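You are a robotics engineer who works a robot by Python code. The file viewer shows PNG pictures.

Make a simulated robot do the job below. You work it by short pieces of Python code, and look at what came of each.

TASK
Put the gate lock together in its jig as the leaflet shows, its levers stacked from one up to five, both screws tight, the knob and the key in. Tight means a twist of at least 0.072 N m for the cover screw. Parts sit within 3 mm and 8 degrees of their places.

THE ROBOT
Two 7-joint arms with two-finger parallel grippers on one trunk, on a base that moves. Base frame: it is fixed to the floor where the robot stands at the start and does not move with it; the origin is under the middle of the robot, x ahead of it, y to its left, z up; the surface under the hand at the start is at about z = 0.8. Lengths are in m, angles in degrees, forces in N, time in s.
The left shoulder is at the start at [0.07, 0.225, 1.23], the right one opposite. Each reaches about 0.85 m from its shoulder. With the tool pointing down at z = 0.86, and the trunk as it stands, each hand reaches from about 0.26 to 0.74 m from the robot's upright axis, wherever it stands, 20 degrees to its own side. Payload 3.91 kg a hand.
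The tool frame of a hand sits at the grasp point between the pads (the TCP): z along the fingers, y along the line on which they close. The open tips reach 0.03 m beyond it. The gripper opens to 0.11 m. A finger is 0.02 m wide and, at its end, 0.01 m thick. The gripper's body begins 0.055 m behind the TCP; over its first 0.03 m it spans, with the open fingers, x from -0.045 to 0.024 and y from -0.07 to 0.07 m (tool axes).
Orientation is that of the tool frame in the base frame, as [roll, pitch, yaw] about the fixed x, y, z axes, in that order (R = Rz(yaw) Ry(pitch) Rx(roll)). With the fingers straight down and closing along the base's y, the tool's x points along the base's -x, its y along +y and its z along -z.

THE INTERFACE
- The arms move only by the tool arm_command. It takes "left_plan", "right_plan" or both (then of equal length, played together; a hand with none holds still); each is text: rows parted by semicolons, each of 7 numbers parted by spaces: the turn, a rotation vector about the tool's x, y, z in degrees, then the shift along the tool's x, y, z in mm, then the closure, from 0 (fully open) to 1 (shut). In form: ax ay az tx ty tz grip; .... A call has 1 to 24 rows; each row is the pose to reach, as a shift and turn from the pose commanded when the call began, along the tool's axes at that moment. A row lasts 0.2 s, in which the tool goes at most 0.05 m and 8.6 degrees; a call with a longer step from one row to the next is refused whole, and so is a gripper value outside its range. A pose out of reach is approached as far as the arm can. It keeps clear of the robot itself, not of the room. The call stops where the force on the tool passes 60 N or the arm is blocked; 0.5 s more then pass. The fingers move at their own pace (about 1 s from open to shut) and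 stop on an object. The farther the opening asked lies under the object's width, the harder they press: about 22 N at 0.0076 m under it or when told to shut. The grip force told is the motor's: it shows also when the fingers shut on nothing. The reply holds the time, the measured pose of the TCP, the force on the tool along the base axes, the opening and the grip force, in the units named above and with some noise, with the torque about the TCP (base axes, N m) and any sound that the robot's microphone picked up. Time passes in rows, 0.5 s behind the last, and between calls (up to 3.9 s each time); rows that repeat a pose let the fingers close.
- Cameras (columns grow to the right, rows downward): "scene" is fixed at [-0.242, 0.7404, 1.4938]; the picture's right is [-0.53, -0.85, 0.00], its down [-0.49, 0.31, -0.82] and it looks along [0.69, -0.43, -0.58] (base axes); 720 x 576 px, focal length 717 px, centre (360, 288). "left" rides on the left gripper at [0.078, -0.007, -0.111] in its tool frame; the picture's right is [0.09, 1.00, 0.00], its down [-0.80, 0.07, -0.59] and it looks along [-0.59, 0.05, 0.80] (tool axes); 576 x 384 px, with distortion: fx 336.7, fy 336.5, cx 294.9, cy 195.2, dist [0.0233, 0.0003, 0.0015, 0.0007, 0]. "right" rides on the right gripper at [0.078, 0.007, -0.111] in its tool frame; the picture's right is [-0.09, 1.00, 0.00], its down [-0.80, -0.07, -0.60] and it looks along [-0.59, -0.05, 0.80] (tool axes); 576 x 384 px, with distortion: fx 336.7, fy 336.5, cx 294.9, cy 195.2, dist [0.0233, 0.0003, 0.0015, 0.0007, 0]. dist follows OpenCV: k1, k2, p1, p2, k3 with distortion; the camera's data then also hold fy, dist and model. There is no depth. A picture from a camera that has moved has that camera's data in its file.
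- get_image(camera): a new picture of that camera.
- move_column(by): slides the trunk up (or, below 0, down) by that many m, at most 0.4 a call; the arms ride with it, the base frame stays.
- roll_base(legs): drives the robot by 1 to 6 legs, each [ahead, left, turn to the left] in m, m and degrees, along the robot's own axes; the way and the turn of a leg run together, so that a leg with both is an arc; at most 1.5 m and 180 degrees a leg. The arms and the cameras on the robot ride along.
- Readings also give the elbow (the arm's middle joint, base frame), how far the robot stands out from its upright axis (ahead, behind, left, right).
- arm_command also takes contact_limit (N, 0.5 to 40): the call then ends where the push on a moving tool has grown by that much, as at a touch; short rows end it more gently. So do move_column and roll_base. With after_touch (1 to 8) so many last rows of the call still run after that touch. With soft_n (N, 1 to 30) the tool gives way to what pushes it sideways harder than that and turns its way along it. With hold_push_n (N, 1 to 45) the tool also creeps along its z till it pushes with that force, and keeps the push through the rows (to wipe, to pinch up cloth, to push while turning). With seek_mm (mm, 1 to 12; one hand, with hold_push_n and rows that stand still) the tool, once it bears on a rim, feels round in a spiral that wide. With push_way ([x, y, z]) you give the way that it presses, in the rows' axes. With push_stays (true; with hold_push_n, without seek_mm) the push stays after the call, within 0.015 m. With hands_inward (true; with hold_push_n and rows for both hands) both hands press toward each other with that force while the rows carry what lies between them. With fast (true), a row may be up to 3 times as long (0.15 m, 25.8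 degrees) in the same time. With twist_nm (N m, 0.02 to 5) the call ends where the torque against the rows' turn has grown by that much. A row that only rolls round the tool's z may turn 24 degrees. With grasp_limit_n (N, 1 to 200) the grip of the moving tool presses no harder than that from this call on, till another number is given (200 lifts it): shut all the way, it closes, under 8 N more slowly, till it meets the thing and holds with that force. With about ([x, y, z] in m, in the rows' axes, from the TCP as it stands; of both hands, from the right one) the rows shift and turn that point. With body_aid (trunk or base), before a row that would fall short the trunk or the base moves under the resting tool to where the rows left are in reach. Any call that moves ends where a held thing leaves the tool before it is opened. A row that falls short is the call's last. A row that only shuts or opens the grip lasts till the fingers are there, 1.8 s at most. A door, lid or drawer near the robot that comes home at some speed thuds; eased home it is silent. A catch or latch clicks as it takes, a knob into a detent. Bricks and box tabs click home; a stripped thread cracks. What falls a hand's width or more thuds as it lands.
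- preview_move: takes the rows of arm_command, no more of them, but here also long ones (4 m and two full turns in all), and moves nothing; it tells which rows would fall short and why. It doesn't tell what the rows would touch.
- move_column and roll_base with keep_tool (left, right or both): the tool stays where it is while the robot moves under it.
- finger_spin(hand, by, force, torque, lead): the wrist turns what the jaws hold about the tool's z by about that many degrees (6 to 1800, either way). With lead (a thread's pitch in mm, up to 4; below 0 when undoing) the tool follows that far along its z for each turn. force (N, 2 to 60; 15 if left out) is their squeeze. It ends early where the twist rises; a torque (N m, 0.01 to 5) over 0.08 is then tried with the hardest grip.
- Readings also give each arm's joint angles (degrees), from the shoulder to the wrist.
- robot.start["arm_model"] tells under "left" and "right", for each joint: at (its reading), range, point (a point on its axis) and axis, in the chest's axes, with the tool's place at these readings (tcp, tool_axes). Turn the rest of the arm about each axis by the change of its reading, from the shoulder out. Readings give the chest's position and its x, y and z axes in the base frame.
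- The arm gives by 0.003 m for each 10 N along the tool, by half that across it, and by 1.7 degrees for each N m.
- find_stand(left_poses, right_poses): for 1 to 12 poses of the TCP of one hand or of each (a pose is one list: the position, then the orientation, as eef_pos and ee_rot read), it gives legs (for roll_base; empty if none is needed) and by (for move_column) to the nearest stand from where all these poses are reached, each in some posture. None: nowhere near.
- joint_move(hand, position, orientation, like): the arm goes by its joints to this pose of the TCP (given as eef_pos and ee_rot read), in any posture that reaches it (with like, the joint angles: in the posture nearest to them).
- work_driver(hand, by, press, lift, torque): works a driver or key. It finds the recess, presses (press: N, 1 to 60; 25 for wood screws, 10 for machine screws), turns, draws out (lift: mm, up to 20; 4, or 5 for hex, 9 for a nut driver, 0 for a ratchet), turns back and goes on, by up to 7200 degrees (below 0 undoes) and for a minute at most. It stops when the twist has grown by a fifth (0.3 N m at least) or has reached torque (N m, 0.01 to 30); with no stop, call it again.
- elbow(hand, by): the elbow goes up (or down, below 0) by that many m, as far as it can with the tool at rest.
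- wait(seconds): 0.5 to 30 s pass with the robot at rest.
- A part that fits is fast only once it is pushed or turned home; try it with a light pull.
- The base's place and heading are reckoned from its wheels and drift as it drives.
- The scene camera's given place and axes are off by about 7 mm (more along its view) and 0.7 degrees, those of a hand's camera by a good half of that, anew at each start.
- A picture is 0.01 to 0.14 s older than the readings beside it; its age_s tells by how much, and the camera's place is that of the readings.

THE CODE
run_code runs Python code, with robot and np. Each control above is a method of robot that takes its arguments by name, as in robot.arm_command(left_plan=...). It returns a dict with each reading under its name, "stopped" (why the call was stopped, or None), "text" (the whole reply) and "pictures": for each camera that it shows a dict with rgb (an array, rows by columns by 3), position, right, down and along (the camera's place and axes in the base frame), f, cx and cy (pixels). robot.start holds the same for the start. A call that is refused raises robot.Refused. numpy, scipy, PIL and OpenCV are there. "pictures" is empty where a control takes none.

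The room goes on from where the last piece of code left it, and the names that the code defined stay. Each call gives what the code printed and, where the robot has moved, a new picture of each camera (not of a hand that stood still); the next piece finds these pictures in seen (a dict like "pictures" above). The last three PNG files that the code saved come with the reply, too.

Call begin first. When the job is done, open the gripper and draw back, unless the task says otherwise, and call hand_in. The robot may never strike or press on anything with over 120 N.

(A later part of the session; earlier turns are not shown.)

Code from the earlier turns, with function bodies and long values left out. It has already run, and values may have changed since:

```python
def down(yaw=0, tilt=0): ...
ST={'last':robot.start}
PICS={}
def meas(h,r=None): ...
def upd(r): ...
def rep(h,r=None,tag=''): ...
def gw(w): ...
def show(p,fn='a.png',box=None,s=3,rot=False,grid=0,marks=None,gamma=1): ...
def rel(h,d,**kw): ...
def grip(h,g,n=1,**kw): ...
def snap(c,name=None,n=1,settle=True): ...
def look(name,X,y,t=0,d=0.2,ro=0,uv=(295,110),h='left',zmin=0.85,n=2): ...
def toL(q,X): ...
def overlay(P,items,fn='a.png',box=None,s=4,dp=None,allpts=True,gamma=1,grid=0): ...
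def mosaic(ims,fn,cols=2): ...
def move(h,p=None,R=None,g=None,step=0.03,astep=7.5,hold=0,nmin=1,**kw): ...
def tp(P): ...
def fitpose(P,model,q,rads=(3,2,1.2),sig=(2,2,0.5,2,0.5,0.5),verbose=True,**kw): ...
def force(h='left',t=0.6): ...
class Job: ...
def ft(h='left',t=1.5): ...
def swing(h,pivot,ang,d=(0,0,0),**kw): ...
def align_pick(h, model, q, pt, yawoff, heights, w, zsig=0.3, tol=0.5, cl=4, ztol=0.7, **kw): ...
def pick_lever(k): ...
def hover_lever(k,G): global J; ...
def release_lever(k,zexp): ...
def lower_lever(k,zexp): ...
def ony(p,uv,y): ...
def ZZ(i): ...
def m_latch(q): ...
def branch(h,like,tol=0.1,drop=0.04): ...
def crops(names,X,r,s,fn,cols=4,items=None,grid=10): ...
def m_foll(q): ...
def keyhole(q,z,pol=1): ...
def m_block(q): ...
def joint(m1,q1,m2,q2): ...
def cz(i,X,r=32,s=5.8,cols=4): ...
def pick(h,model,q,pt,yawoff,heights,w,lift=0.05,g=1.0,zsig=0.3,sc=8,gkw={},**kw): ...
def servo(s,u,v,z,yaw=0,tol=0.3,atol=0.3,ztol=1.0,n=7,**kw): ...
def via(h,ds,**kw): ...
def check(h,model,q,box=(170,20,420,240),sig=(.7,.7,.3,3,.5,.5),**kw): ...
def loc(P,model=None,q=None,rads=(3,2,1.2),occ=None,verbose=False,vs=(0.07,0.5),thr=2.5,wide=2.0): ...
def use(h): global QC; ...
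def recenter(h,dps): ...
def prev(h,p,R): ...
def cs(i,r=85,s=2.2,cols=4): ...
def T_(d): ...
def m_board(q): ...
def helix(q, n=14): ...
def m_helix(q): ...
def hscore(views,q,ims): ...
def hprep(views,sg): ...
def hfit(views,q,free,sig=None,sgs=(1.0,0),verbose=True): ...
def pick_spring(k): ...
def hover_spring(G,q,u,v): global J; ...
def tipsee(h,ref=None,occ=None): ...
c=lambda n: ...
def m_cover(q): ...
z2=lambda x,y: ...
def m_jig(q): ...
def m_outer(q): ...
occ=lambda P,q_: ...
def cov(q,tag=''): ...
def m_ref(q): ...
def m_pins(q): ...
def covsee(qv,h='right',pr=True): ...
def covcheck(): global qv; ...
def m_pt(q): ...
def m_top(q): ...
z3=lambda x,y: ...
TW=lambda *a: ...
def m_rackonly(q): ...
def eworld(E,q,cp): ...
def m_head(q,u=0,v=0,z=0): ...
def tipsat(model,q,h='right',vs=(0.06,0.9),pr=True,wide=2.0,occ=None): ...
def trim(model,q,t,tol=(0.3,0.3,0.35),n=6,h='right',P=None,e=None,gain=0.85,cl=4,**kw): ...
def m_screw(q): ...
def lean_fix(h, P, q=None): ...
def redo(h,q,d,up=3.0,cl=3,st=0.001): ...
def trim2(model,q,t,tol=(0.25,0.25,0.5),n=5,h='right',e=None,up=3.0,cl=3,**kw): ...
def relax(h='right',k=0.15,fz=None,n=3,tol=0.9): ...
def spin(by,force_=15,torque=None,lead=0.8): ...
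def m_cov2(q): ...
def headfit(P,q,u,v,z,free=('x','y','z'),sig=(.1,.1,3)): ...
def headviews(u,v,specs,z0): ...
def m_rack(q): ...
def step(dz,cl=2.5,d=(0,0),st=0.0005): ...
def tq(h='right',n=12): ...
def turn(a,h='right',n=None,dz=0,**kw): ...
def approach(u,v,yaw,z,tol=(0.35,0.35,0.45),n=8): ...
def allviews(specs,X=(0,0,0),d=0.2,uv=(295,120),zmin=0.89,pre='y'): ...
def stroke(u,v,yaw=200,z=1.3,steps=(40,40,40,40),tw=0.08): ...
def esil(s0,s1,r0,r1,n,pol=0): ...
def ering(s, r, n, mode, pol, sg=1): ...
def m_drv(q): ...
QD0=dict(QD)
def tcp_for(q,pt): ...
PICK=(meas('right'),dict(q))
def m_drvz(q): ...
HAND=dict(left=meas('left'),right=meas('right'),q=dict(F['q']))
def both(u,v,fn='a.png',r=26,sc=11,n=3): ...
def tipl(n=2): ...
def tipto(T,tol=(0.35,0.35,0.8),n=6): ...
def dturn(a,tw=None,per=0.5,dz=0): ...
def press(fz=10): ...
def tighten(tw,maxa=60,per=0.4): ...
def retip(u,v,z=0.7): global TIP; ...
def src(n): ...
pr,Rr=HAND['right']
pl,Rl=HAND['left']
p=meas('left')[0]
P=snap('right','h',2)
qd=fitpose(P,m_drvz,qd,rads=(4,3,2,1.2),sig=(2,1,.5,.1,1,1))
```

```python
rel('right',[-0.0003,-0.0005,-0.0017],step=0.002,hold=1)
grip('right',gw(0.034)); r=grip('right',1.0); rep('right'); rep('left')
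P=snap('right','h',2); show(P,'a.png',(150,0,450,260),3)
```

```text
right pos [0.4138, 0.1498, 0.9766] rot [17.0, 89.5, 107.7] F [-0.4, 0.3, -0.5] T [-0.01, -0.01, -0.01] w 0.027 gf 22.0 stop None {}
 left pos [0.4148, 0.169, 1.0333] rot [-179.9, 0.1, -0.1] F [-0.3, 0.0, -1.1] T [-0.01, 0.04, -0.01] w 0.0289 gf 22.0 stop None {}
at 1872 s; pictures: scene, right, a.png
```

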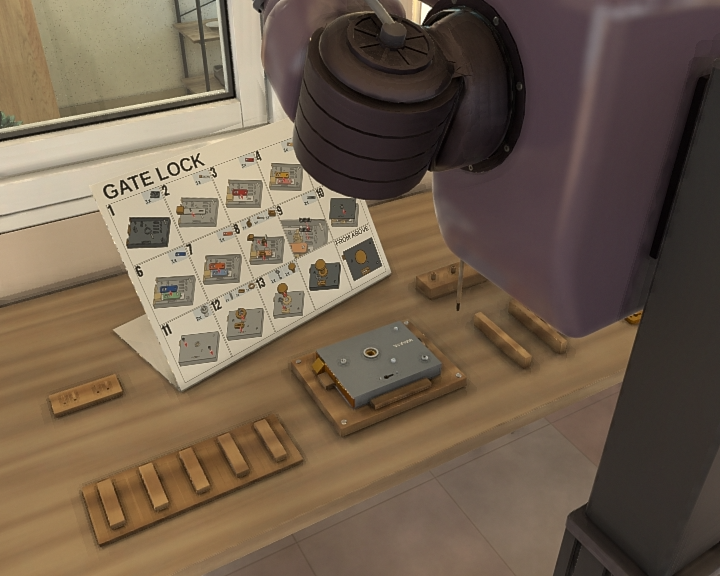

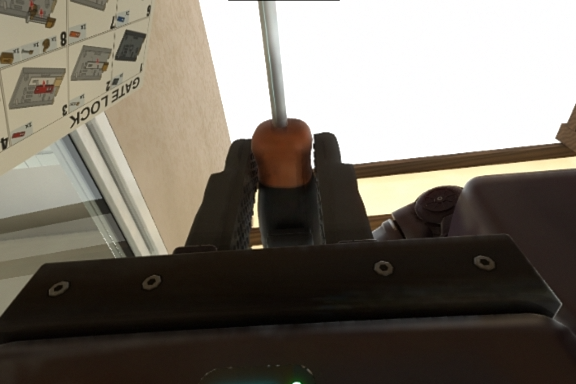

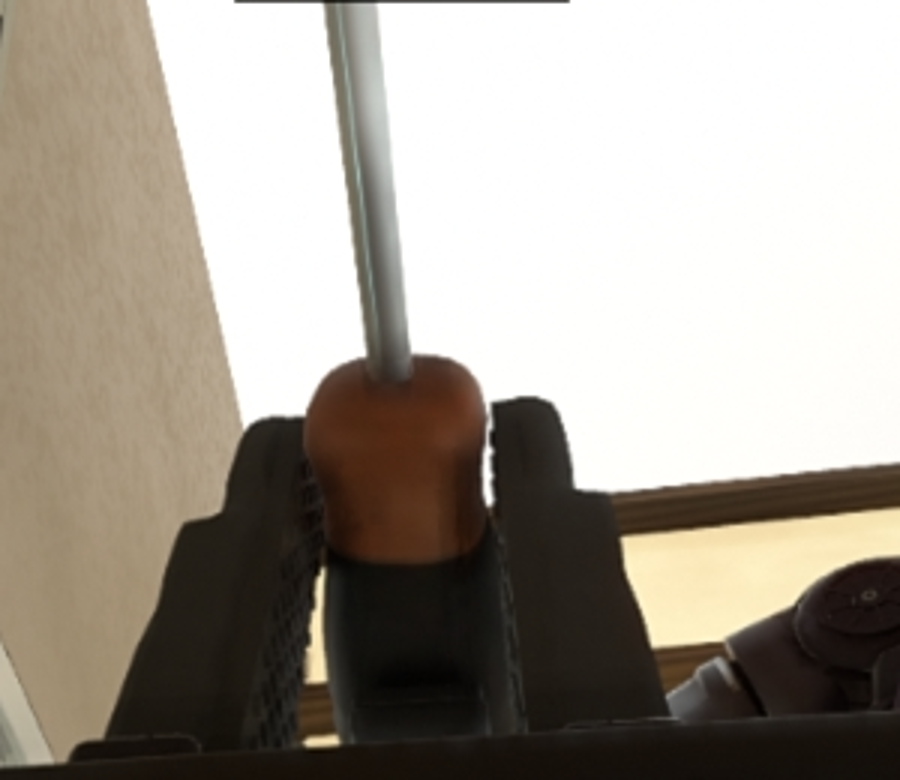

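```python
grip('left',gw(0.05)); rep('left'); rep('right')
r=rel('left',[0,0,0.10],step=0.015); rep('right')
print(prev('left',[0.42,0.40,1.13],down(-150)))
move('left',[0.42,0.40,1.13],down(-150))
print(prev('left',[0.42,0.60,0.97],down(-120)))
P=snap('right','h',2); show(P,'a.png',(150,0,450,260),3)
```

```text
left pos [0.4147, 0.1688, 1.0332] rot [-179.9, 0.0, -0.1] F [0.4, 0.3, 0.3] T [0.01, -0.02, -0.04] w 0.05 gf 0.0 stop None {}
 right pos [0.4137, 0.1497, 0.9763] rot [21.9, 89.5, 112.4] F [-0.3, 0.6, 0.5] T [0.01, -0.01, -0.02] w 0.027 gf 22.1 stop None {}
 right pos [0.4135, 0.1499, 0.9765] rot [17.7, 89.5, 108.4] F [-0.4, 0.4, 0.8] T [-0.03, 0.0, -0.02] w 0.027 gf 22.3 stop None {}
every row is in reach
every row is in reach
at 1877 s; pictures: scene, left, a.png
```

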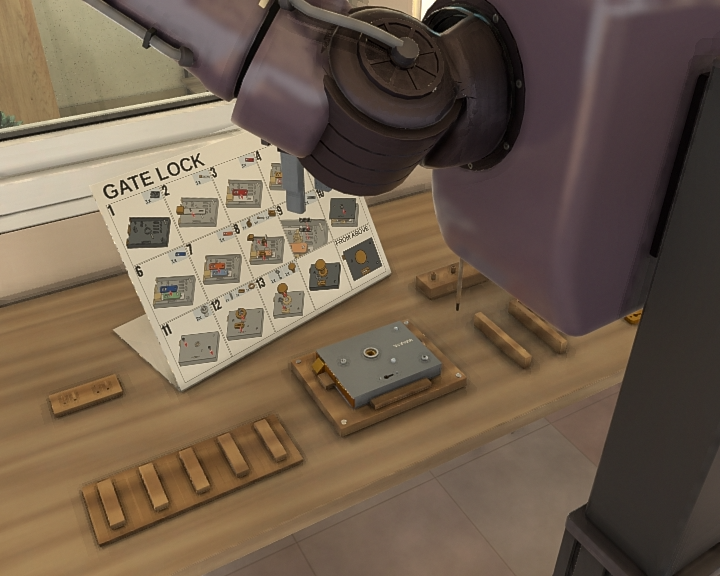

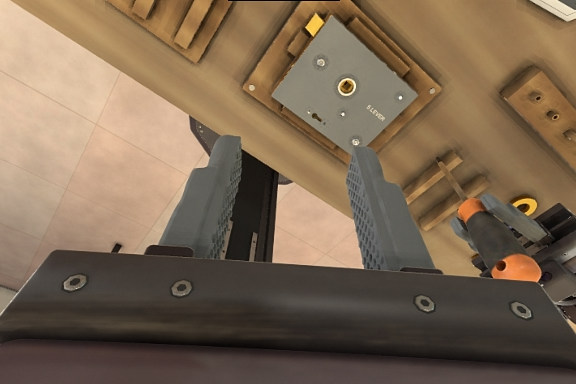

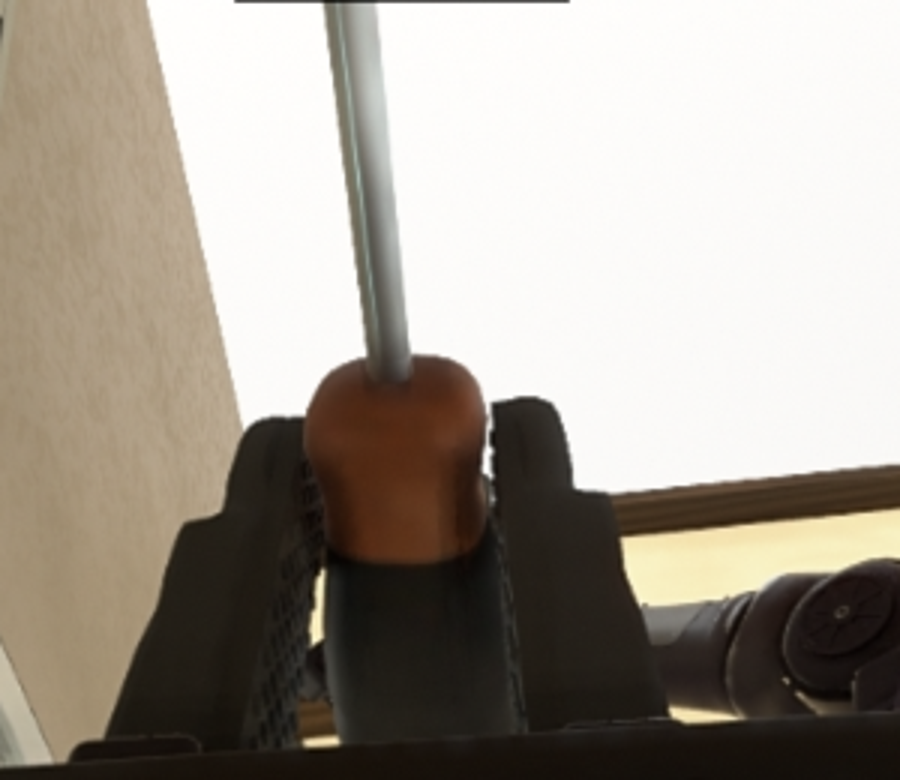

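```python
move('left',[0.42,0.60,1.05],down(-120))
for p,R in [([0.41,0.13,1.04],down(90,-90)),([0.41,0.06,1.04],down(90,-45)),([0.41,-0.02,1.04],down(90)),([0.39,-0.19,1.0],down(164))]:
    t=prev('right',p,R); print(t)
    if 'every row' not in t: break
    move('right',p,R,step=0.02,astep=5); print(ST['last']['right_joint angles'],ST['last']['right_elbow'],ST['last']['right_grip_width'])
```

```text
NOTE ['left hand out of reach, approached as far as the arm can: row 8 (row 8: joint 3, 5 at its end (1 is at the shoulder); short by 0.006 m and 1.0 degrees)']
OFF by 0.0052 0.92 [138.3, 83.0, -141.2, 131.2, -84.3, 2.2, 15.0]
every row is in reach
[-17.7, 54.8, -6.4, 113.4, -56.3, 46.5, 17.0] [0.127, -0.2057, 1.1437] 0.027
every row is in reach
[-24.0, 74.8, 14.2, 129.3, -65.6, 20.2, 35.4] [0.1476, -0.2533, 1.2408] 0.027
every row is in reach
[-30.6, 119.3, 18.9, 138.5, -61.6, 5.4, 62.2] [0.2535, -0.2213, 1.44] 0.027
every row is in reach
[1.2, 118.5, -34.6, 122.6, -48.1, 8.2, -47.4] [0.1727, -0.2311, 1.4519] 0.027
at 1889 s; pictures: scene, right, left
```

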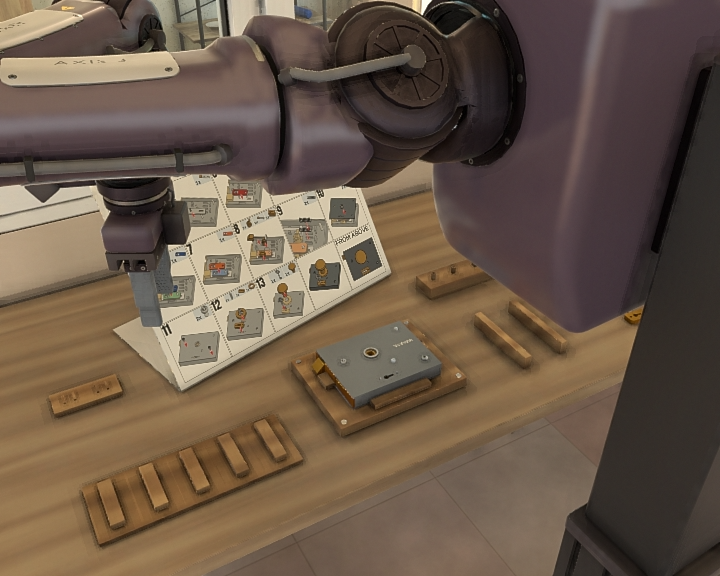

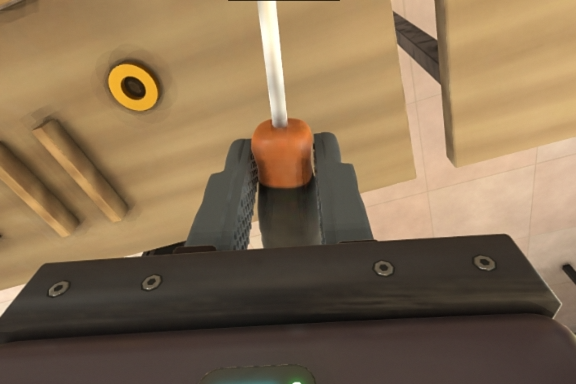

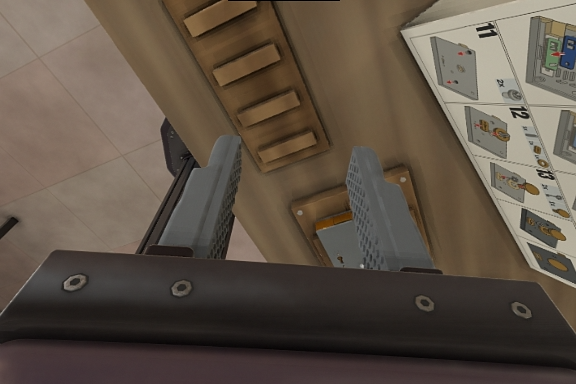

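```python
pp,Rp=PICK
print(prev('right',pp+[0,0,0.012],Rp))
move('right',pp+[0,0,0.04],Rp,step=0.02); move('right',pp+[0,0,0.010],Rp,step=0.008); rep('right')
r=move('right',pp+[0,0,-0.004],Rp,step=0.001,contact_limit=2.0); rep('right')
P=snap('right','h',2)
show(P,'a.png',(100,0,480,260),3)
```

```text
Traceback (most recent call last):
  File "code205", line 2, in <module>
    print(prev('right',pp+[0,0,0.012],Rp))
                       ~~^~~~~~~~~~~~
TypeError: can only concatenate tuple (not "list") to tuple
at 1889 s; pictures: none, as the robot has not moved
```

```python
pp,Rp=PICK[0]
print(pp,prev('right',pp+[0,0,0.012],Rp))
move('right',pp+[0,0,0.04],Rp,step=0.02); move('right',pp+[0,0,0.010],Rp,step=0.008); rep('right')
r=move('right',pp+[0,0,-0.004],Rp,step=0.001,contact_limit=2.0); rep('right')
P=snap('right','h',2)
show(P,'a.png',(100,0,480,260),3)
```

```text
[ 0.3905 -0.2068  0.8329] every row is in reach
 right pos [0.3921, -0.206, 0.8438] rot [-179.9, 3.1, -15.7] F [0.2, 0.0, -1.0] T [0.01, -0.01, -0.02] w 0.027 gf 22.7 stop None {}
 right pos [0.3896, -0.2084, 0.8328] rot [-180.0, 3.1, -15.7] F [0.1, -0.1, -0.9] T [0.02, 0.07, -0.01] w 0.027 gf 21.4 stop stopped in row 14 (right hand): the force on the tool changed by as much as was asked; the commanded pose now lies on the row's line, as far along as the tool got {}
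at 1896 s; pictures: scene, right, a.png
```

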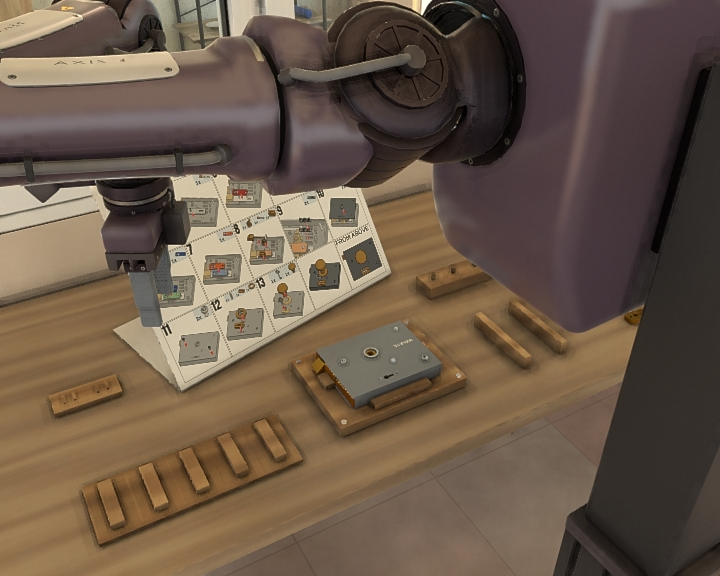

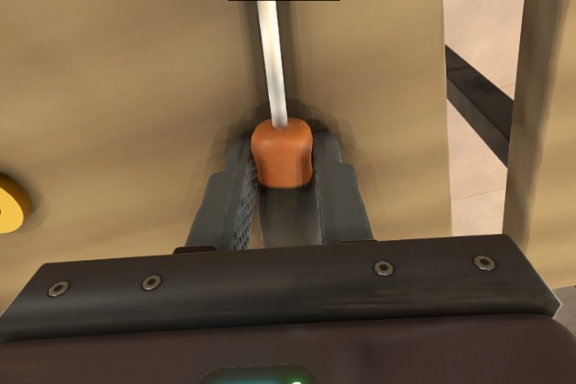

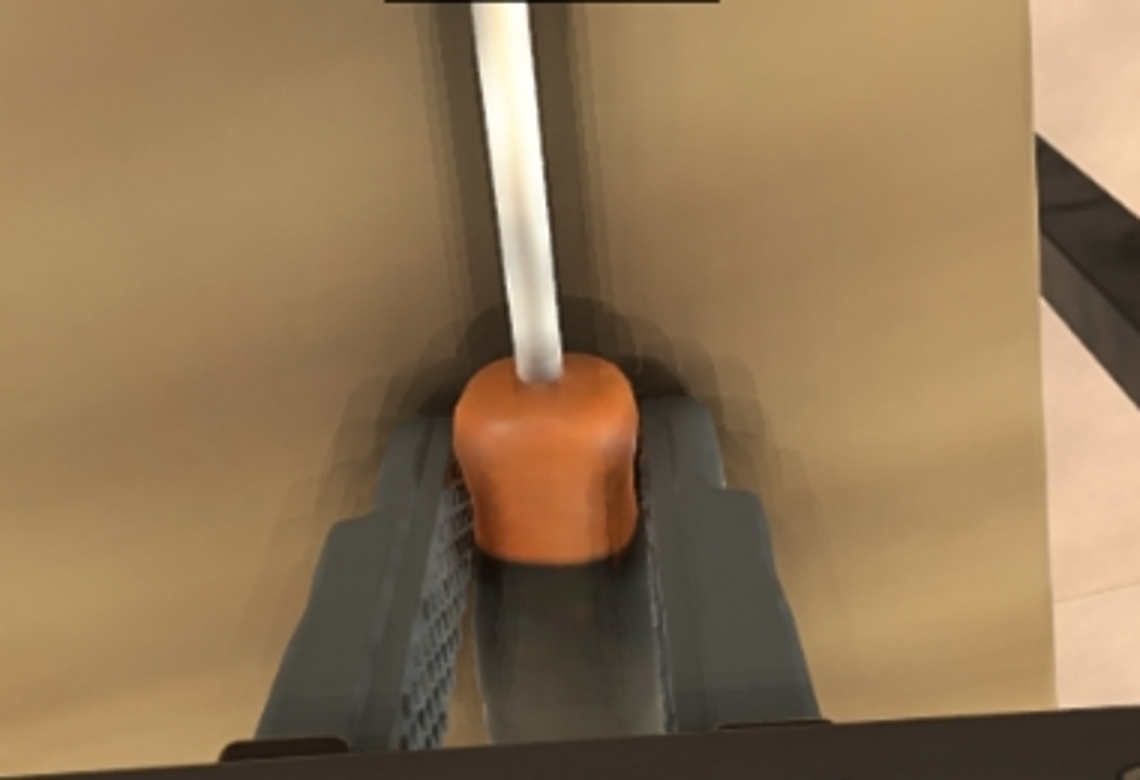

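```python
grip('right',gw(0.034)); upd(robot.wait(seconds=1.5)); P1=snap('right','h',1)
grip('right',gw(0.048)); upd(robot.wait(seconds=2)); P2=snap('right','h',1)
upd(robot.wait(seconds=3)); P3=snap('right','h',1)
mosaic([show(P,None,(180,0,400,260),2.5) for P in (P1,P2,P3)],'a.png',3); rep('right')
```

```text
right pos [0.3904, -0.2069, 0.8323] rot [-180.0, 3.2, -15.7] F [-0.9, 0.1, -0.6] T [-0.01, 0.02, 0.01] w 0.0476 gf 0.2 stop None {}
at 1906 s; pictures: scene, right, a.png
```

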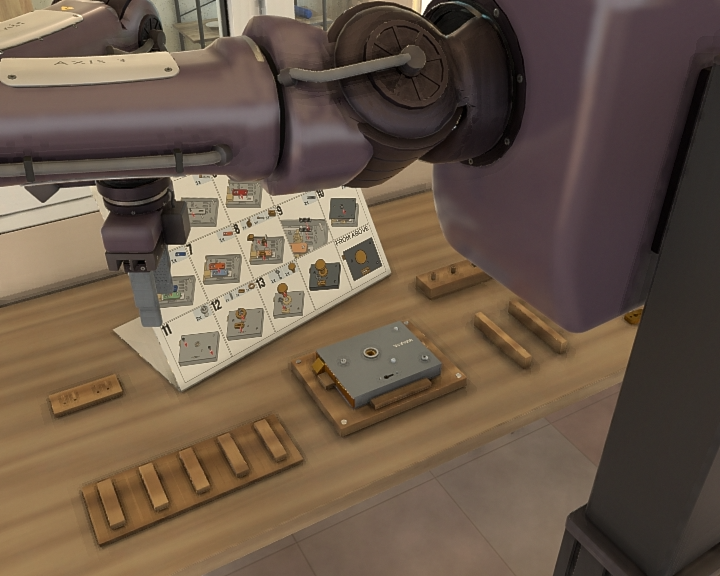

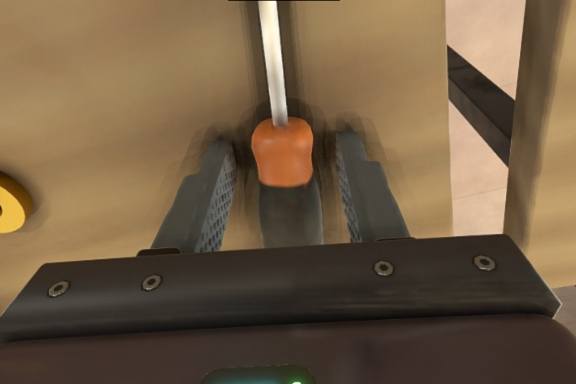

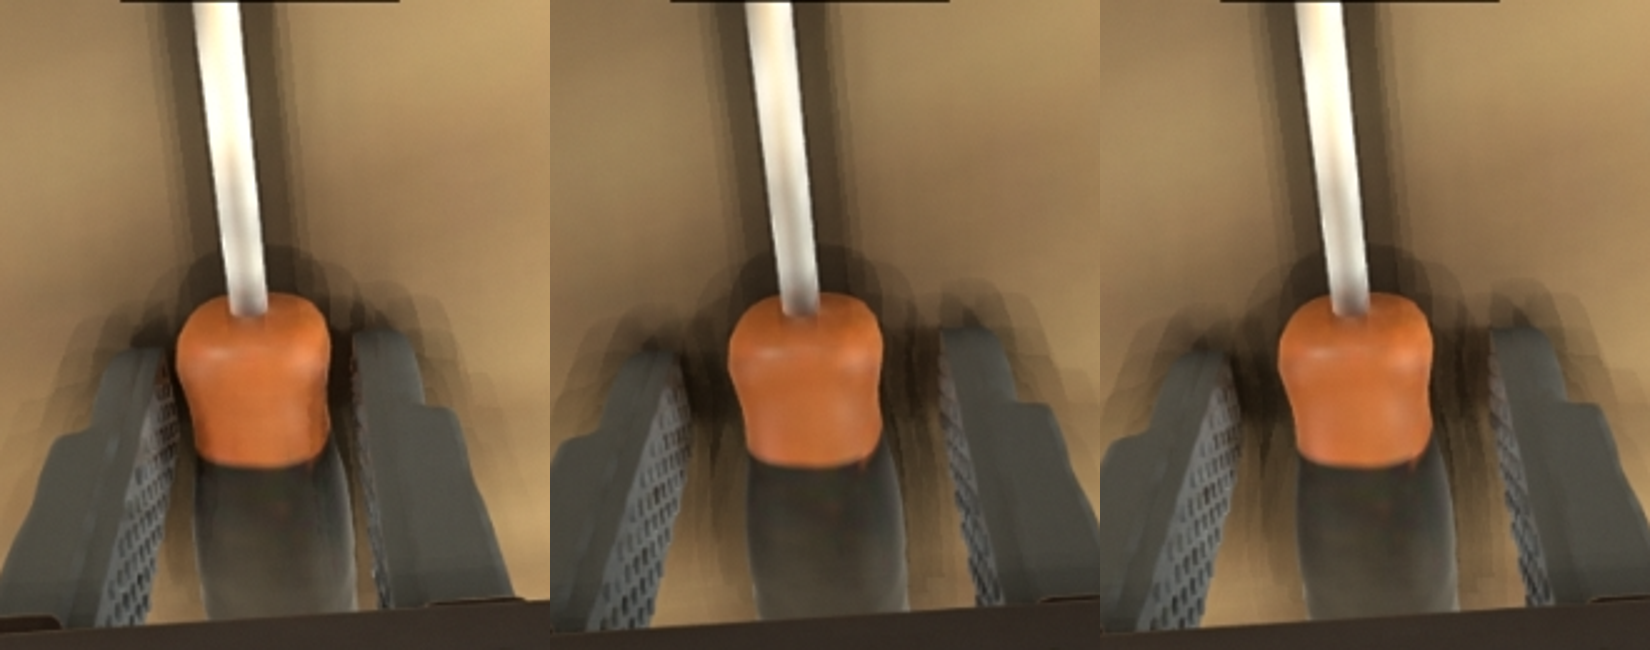

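```python
rel('right',[0,0,0.03],step=0.008); rel('right',[0,0,0.09],step=0.03)
P=snap('right','drvback',2); q=fitpose(P,m_drv,QD0,rads=(5,3,2,1.2),sig=(4,4,.3,3,.1,.3)); overlay(P,[(m_drv,QD0),(m_drv,q)],'b.png',(100,0,480,260),3)
grip('right',gw(0.11))
Xs=[0.532,-0.015,0.85]
look('k1',Xs,180,0,0.20,h='right',zmin=0.91,n=3)
show(PICS['k1'],'a.png',(0,0,576,260),3,grid=20)
```

```text
n 39 med 0.18 inl 0.9 x=408.13(3.83) y=-213.69(1.10) z=810.82(0.30) yaw=74.23(0.16) rx=-0.00(0.10) ry=3.05(0.30) 
k1 [ 0.529  -0.0146  0.94  ] [-63.9, 138.1, 29.8, 107.9, -45.0, 6.5, -31.9] [0.0932, 0.2619, 1.3179]
at 1912 s; pictures: scene, right, b.png, a.png
```

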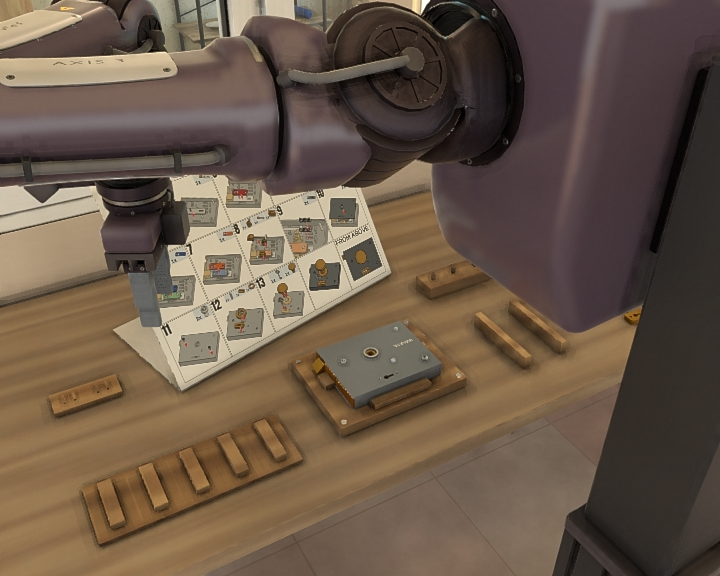

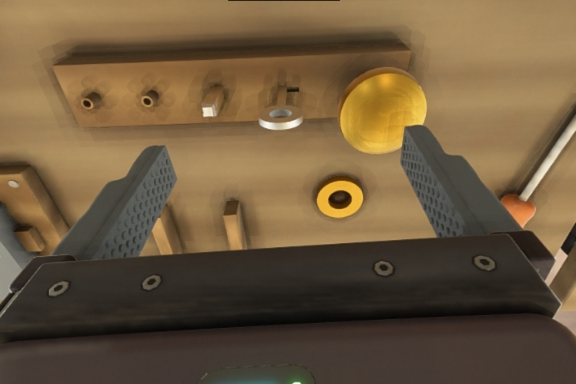

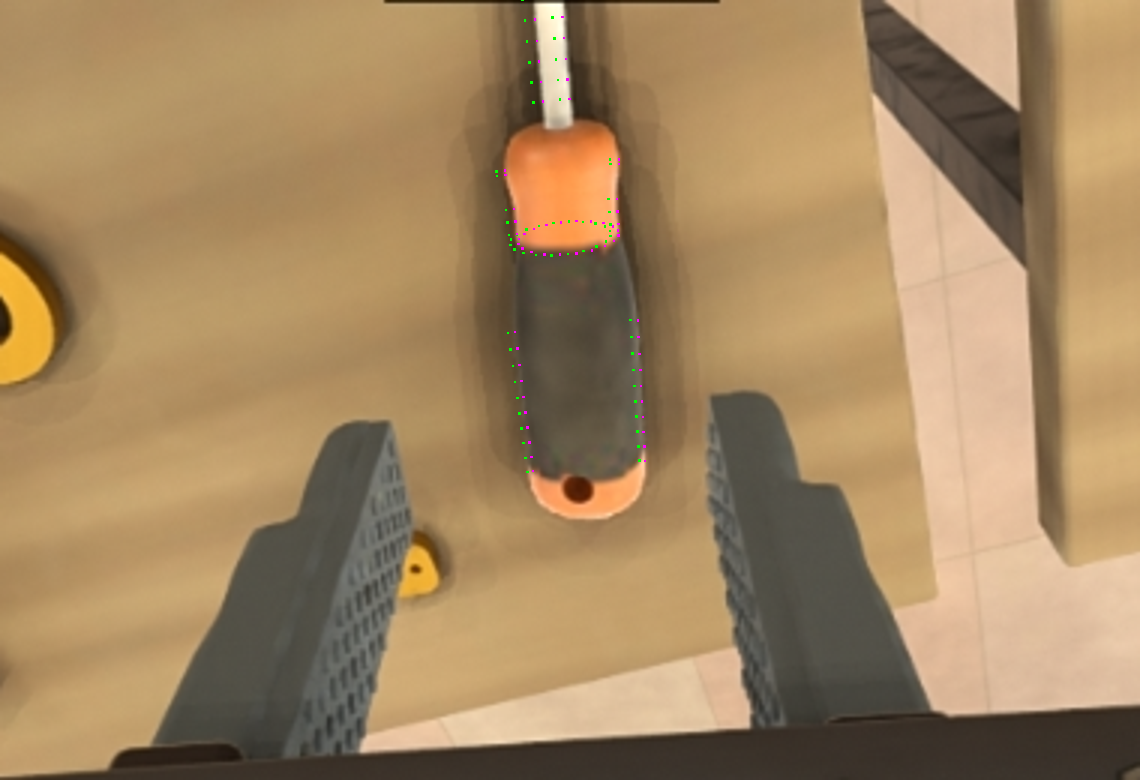

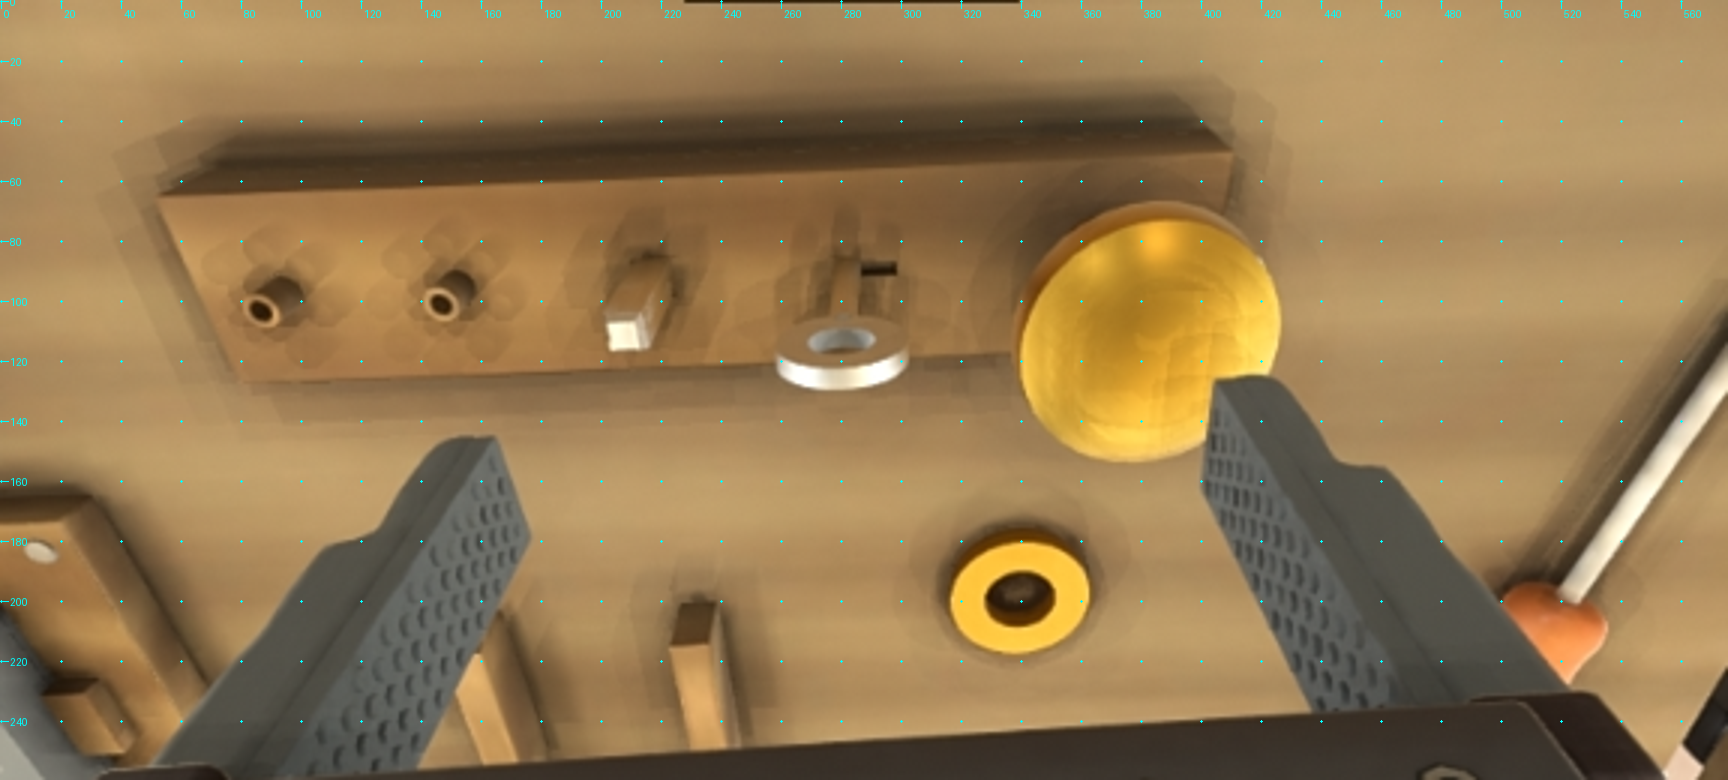

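```python
Xs=[0.532,0.005,0.85]
for i,(y,t) in enumerate([(225,0),(270,0),(315,-10),(350,-20),(180,20),(135,-10),(90,0),(45,-10),(10,-25)]):
    look('k%d'%(i+2),Xs,y,t,0.19,h='right',zmin=0.90,n=3,uv=(290,90))
names=['k%d'%i for i in range(1,11) if 'k%d'%i in PICS]
crops(names,Xs,110,2.2,'a.png',cols=4,grid=0)
```

```text
k2 [ 0.5209 -0.0076  0.93  ] [-62.6, 141.8, 25.2, 108.8, -40.0, 6.9, -73.9] [0.0929, 0.2616, 1.3163]
k3 [ 0.5331 -0.0117  0.93  ] [-63.0, 143.2, 24.6, 106.5, -38.4, 8.5, -118.9] [0.0919, 0.2626, 1.3174]
k4 [0.536  0.0026 0.9313] [-65.5, 146.8, 28.9, 110.1, -43.8, -4.2, -156.9] [0.0939, 0.2611, 1.3173]
k5 right hand would fall short: row 1 (row 1: joint 2, 7 at its end (1 is at the shoulder); short by 0.005 m and 19.0 degrees; another posture of the arm reaches the last pose; with body_aid the robot looks for a place from which the rows are in reach)
k6 [0.4928 0.0039 0.9316] [-61.4, 129.8, 21.9, 125.5, -31.5, -25.4, -32.8] [0.0926, 0.2625, 1.3145]
k7 [0.528  0.0074 0.9313] [-66.2, 141.3, 29.0, 101.8, -40.2, 19.7, 12.4] [0.0931, 0.2617, 1.3155]
k8 [0.5309 0.0217 0.93  ] [-66.9, 144.4, 31.6, 106.8, -43.0, 6.1, 64.5] [0.0921, 0.262, 1.3171]
k9 [0.5344 0.009  0.9313] [-64.7, 133.4, 28.9, 110.8, -35.1, 1.0, 100.8] [0.092, 0.2619, 1.3174]
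k10 [0.5182 0.0037 0.9314] [-61.4, 127.8, 19.8, 123.0, -22.5, -25.2, 130.8] [0.093, 0.2619, 1.3169]
at 1933 s; pictures: scene, right, a.png
```

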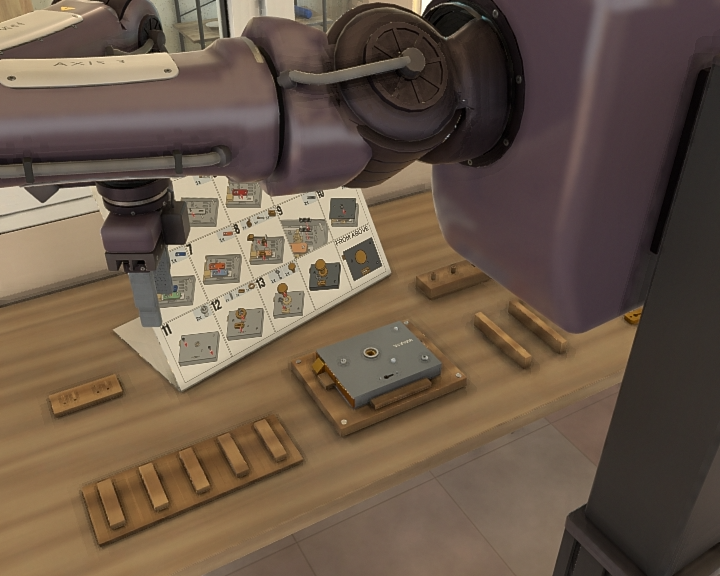

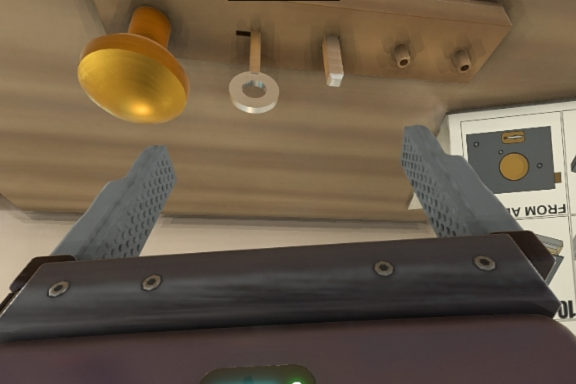

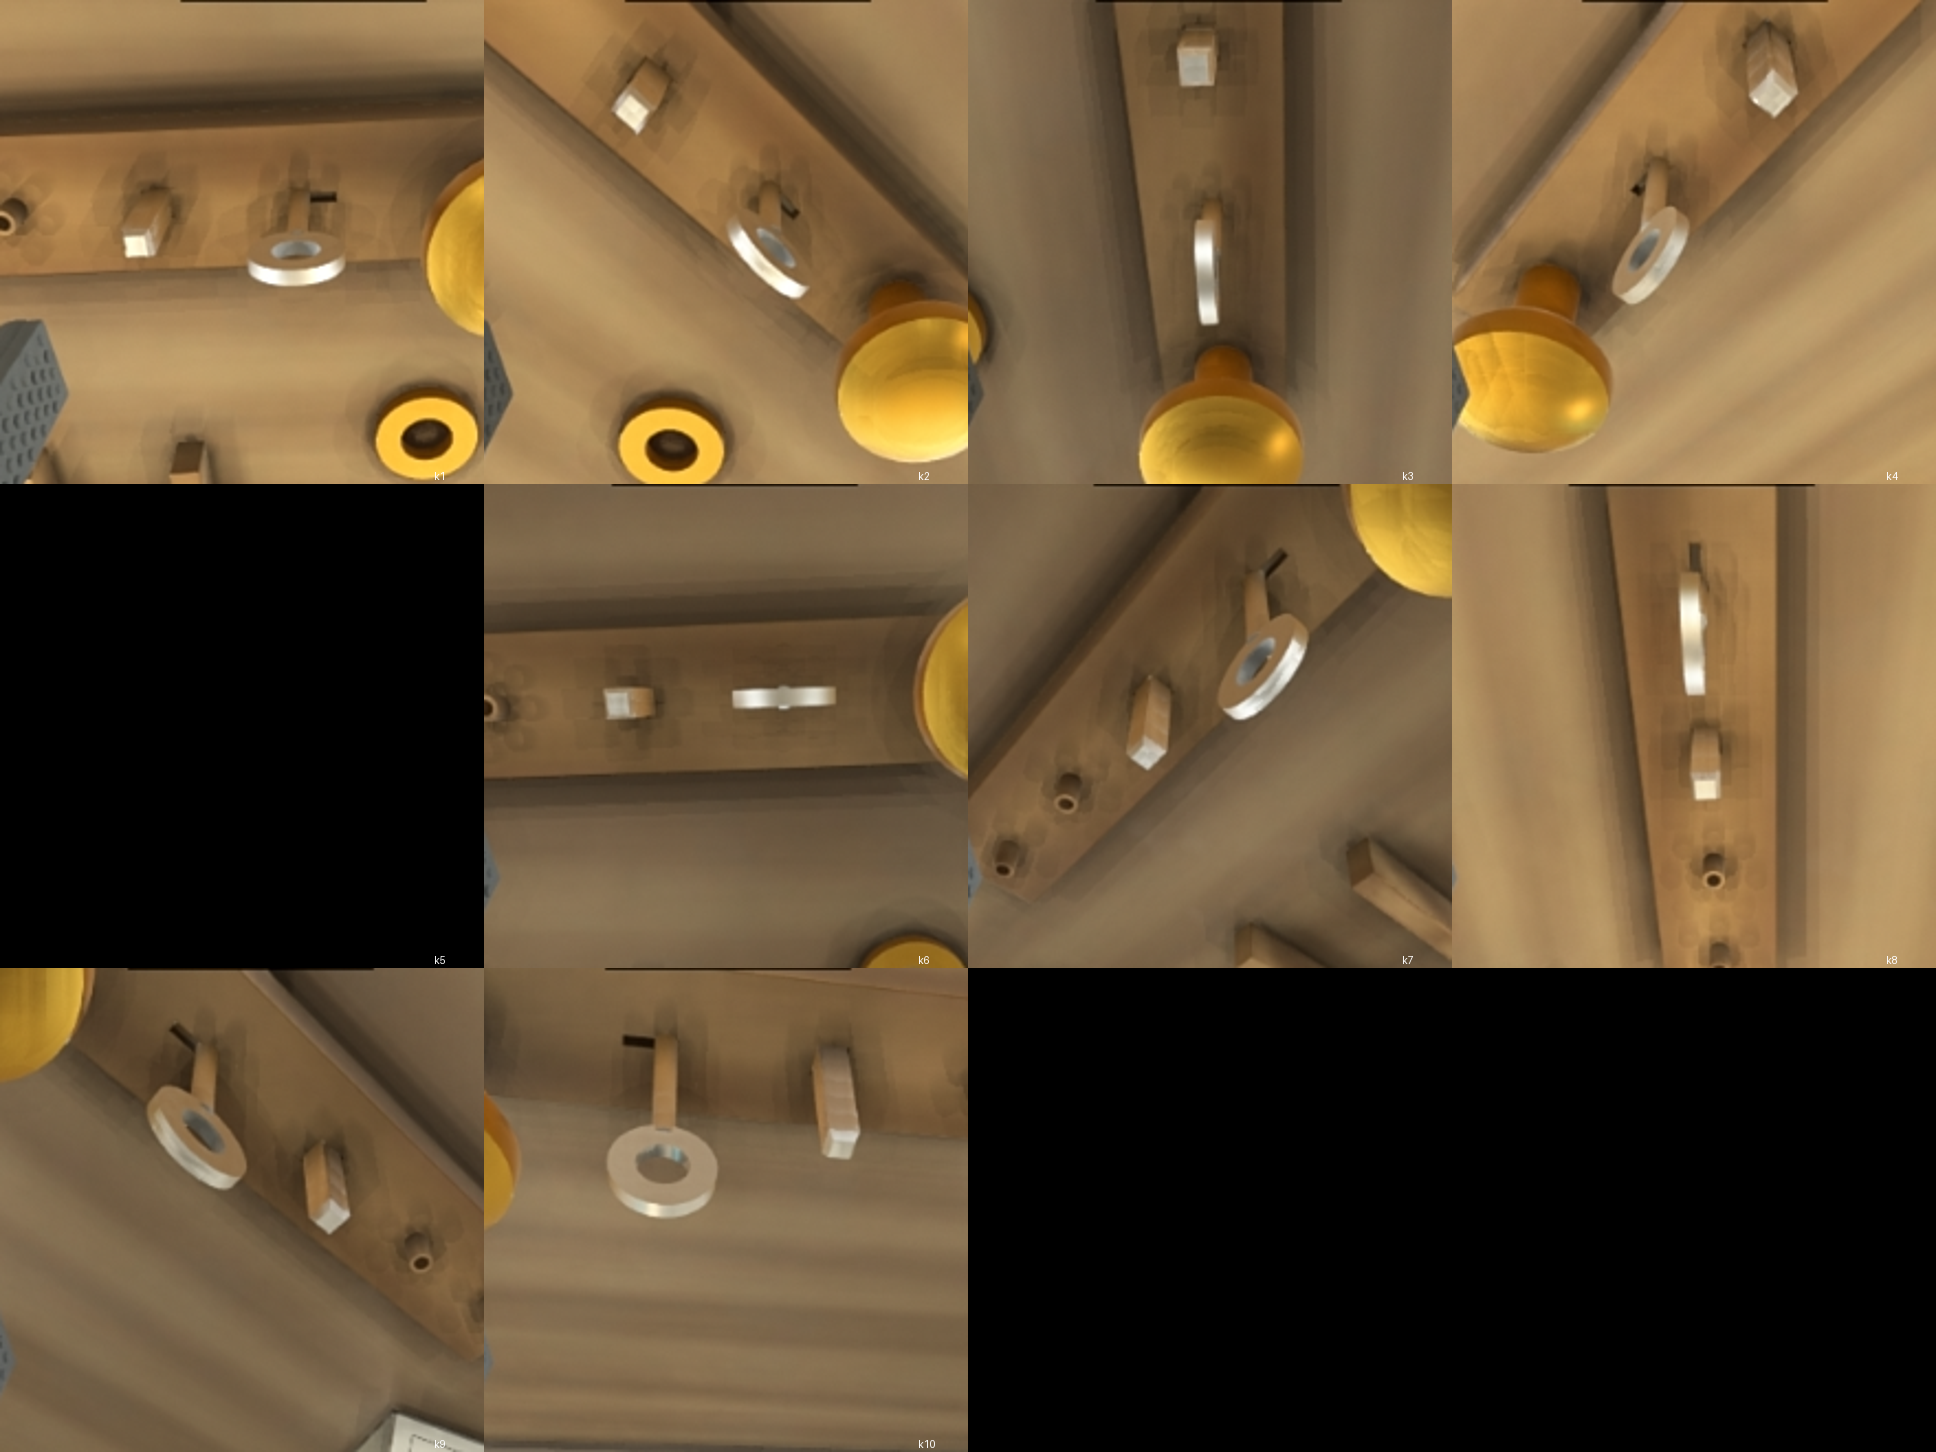

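```python
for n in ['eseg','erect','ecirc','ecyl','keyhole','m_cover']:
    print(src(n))
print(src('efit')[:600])
KV=['k1','k2','k3','k4','k6','k7','k8','k9','k10']
crops(KV,[0.5316,0.035,0.842],28,9,'a.png',cols=3,grid=0)
print([k for k in PICS if k.startswith(('L','leaf','lf'))]); print(list(PICS))
```

```text
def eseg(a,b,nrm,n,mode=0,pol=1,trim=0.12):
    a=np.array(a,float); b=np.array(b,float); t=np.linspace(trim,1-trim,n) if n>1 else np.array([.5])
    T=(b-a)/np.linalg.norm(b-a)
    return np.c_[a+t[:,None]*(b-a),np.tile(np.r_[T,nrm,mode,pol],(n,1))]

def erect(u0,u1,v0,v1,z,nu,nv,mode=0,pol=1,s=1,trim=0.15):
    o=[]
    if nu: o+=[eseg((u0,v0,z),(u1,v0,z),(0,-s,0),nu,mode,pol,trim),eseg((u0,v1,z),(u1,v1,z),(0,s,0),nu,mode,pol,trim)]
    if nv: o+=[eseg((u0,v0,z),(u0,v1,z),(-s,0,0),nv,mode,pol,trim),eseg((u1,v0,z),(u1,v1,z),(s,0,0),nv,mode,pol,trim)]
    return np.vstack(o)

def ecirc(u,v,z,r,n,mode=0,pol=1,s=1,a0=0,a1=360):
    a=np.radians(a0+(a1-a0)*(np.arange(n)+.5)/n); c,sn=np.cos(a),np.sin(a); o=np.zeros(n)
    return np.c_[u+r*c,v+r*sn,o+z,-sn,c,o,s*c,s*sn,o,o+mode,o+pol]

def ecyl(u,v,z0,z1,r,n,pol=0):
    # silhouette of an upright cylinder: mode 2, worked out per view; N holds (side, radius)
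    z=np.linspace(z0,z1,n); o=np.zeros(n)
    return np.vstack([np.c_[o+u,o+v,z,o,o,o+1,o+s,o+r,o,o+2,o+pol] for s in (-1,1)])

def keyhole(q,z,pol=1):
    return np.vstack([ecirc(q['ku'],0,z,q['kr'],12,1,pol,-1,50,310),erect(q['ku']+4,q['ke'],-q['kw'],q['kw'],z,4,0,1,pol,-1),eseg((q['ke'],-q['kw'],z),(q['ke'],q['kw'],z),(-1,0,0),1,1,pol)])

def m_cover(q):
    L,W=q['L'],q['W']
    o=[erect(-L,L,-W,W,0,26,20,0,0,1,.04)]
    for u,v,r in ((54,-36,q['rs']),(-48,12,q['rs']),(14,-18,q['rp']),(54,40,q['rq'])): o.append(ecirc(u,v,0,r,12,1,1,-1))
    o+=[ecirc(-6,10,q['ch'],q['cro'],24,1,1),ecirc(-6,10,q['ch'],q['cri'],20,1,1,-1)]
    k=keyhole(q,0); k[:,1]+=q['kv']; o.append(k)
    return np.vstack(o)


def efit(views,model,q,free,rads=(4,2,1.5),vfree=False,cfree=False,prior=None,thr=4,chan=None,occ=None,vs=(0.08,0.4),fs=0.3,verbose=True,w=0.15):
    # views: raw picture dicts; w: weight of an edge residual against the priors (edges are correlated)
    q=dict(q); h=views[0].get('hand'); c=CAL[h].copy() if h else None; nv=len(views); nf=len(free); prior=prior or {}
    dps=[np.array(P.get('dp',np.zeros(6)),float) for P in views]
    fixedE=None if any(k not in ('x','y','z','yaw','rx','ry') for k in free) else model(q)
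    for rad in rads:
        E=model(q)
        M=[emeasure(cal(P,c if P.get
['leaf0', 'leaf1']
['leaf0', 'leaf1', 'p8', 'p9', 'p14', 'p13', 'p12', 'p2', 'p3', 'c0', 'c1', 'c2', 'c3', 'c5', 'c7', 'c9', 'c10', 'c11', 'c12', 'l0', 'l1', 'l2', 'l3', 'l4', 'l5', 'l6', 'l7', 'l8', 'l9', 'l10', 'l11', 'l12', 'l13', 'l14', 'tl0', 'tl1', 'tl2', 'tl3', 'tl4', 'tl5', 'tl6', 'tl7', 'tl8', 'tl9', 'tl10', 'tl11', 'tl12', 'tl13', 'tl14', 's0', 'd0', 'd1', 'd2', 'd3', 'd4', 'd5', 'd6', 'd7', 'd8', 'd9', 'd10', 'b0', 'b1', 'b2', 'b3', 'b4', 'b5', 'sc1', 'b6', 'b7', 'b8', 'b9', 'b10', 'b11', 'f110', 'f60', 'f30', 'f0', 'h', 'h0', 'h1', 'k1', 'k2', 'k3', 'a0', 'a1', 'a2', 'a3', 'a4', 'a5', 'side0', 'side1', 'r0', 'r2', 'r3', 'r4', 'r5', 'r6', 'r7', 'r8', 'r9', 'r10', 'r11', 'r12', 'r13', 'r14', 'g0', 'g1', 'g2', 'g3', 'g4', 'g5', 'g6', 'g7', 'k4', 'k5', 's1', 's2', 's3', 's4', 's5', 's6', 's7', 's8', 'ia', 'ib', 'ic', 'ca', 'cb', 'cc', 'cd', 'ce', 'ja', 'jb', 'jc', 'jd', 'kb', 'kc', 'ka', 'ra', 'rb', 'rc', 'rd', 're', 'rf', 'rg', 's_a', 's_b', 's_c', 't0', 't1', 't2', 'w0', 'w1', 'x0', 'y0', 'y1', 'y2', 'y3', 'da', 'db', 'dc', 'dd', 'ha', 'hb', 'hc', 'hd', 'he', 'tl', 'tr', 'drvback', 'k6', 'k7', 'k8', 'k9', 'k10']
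at 1933 s; pictures: a.png
```

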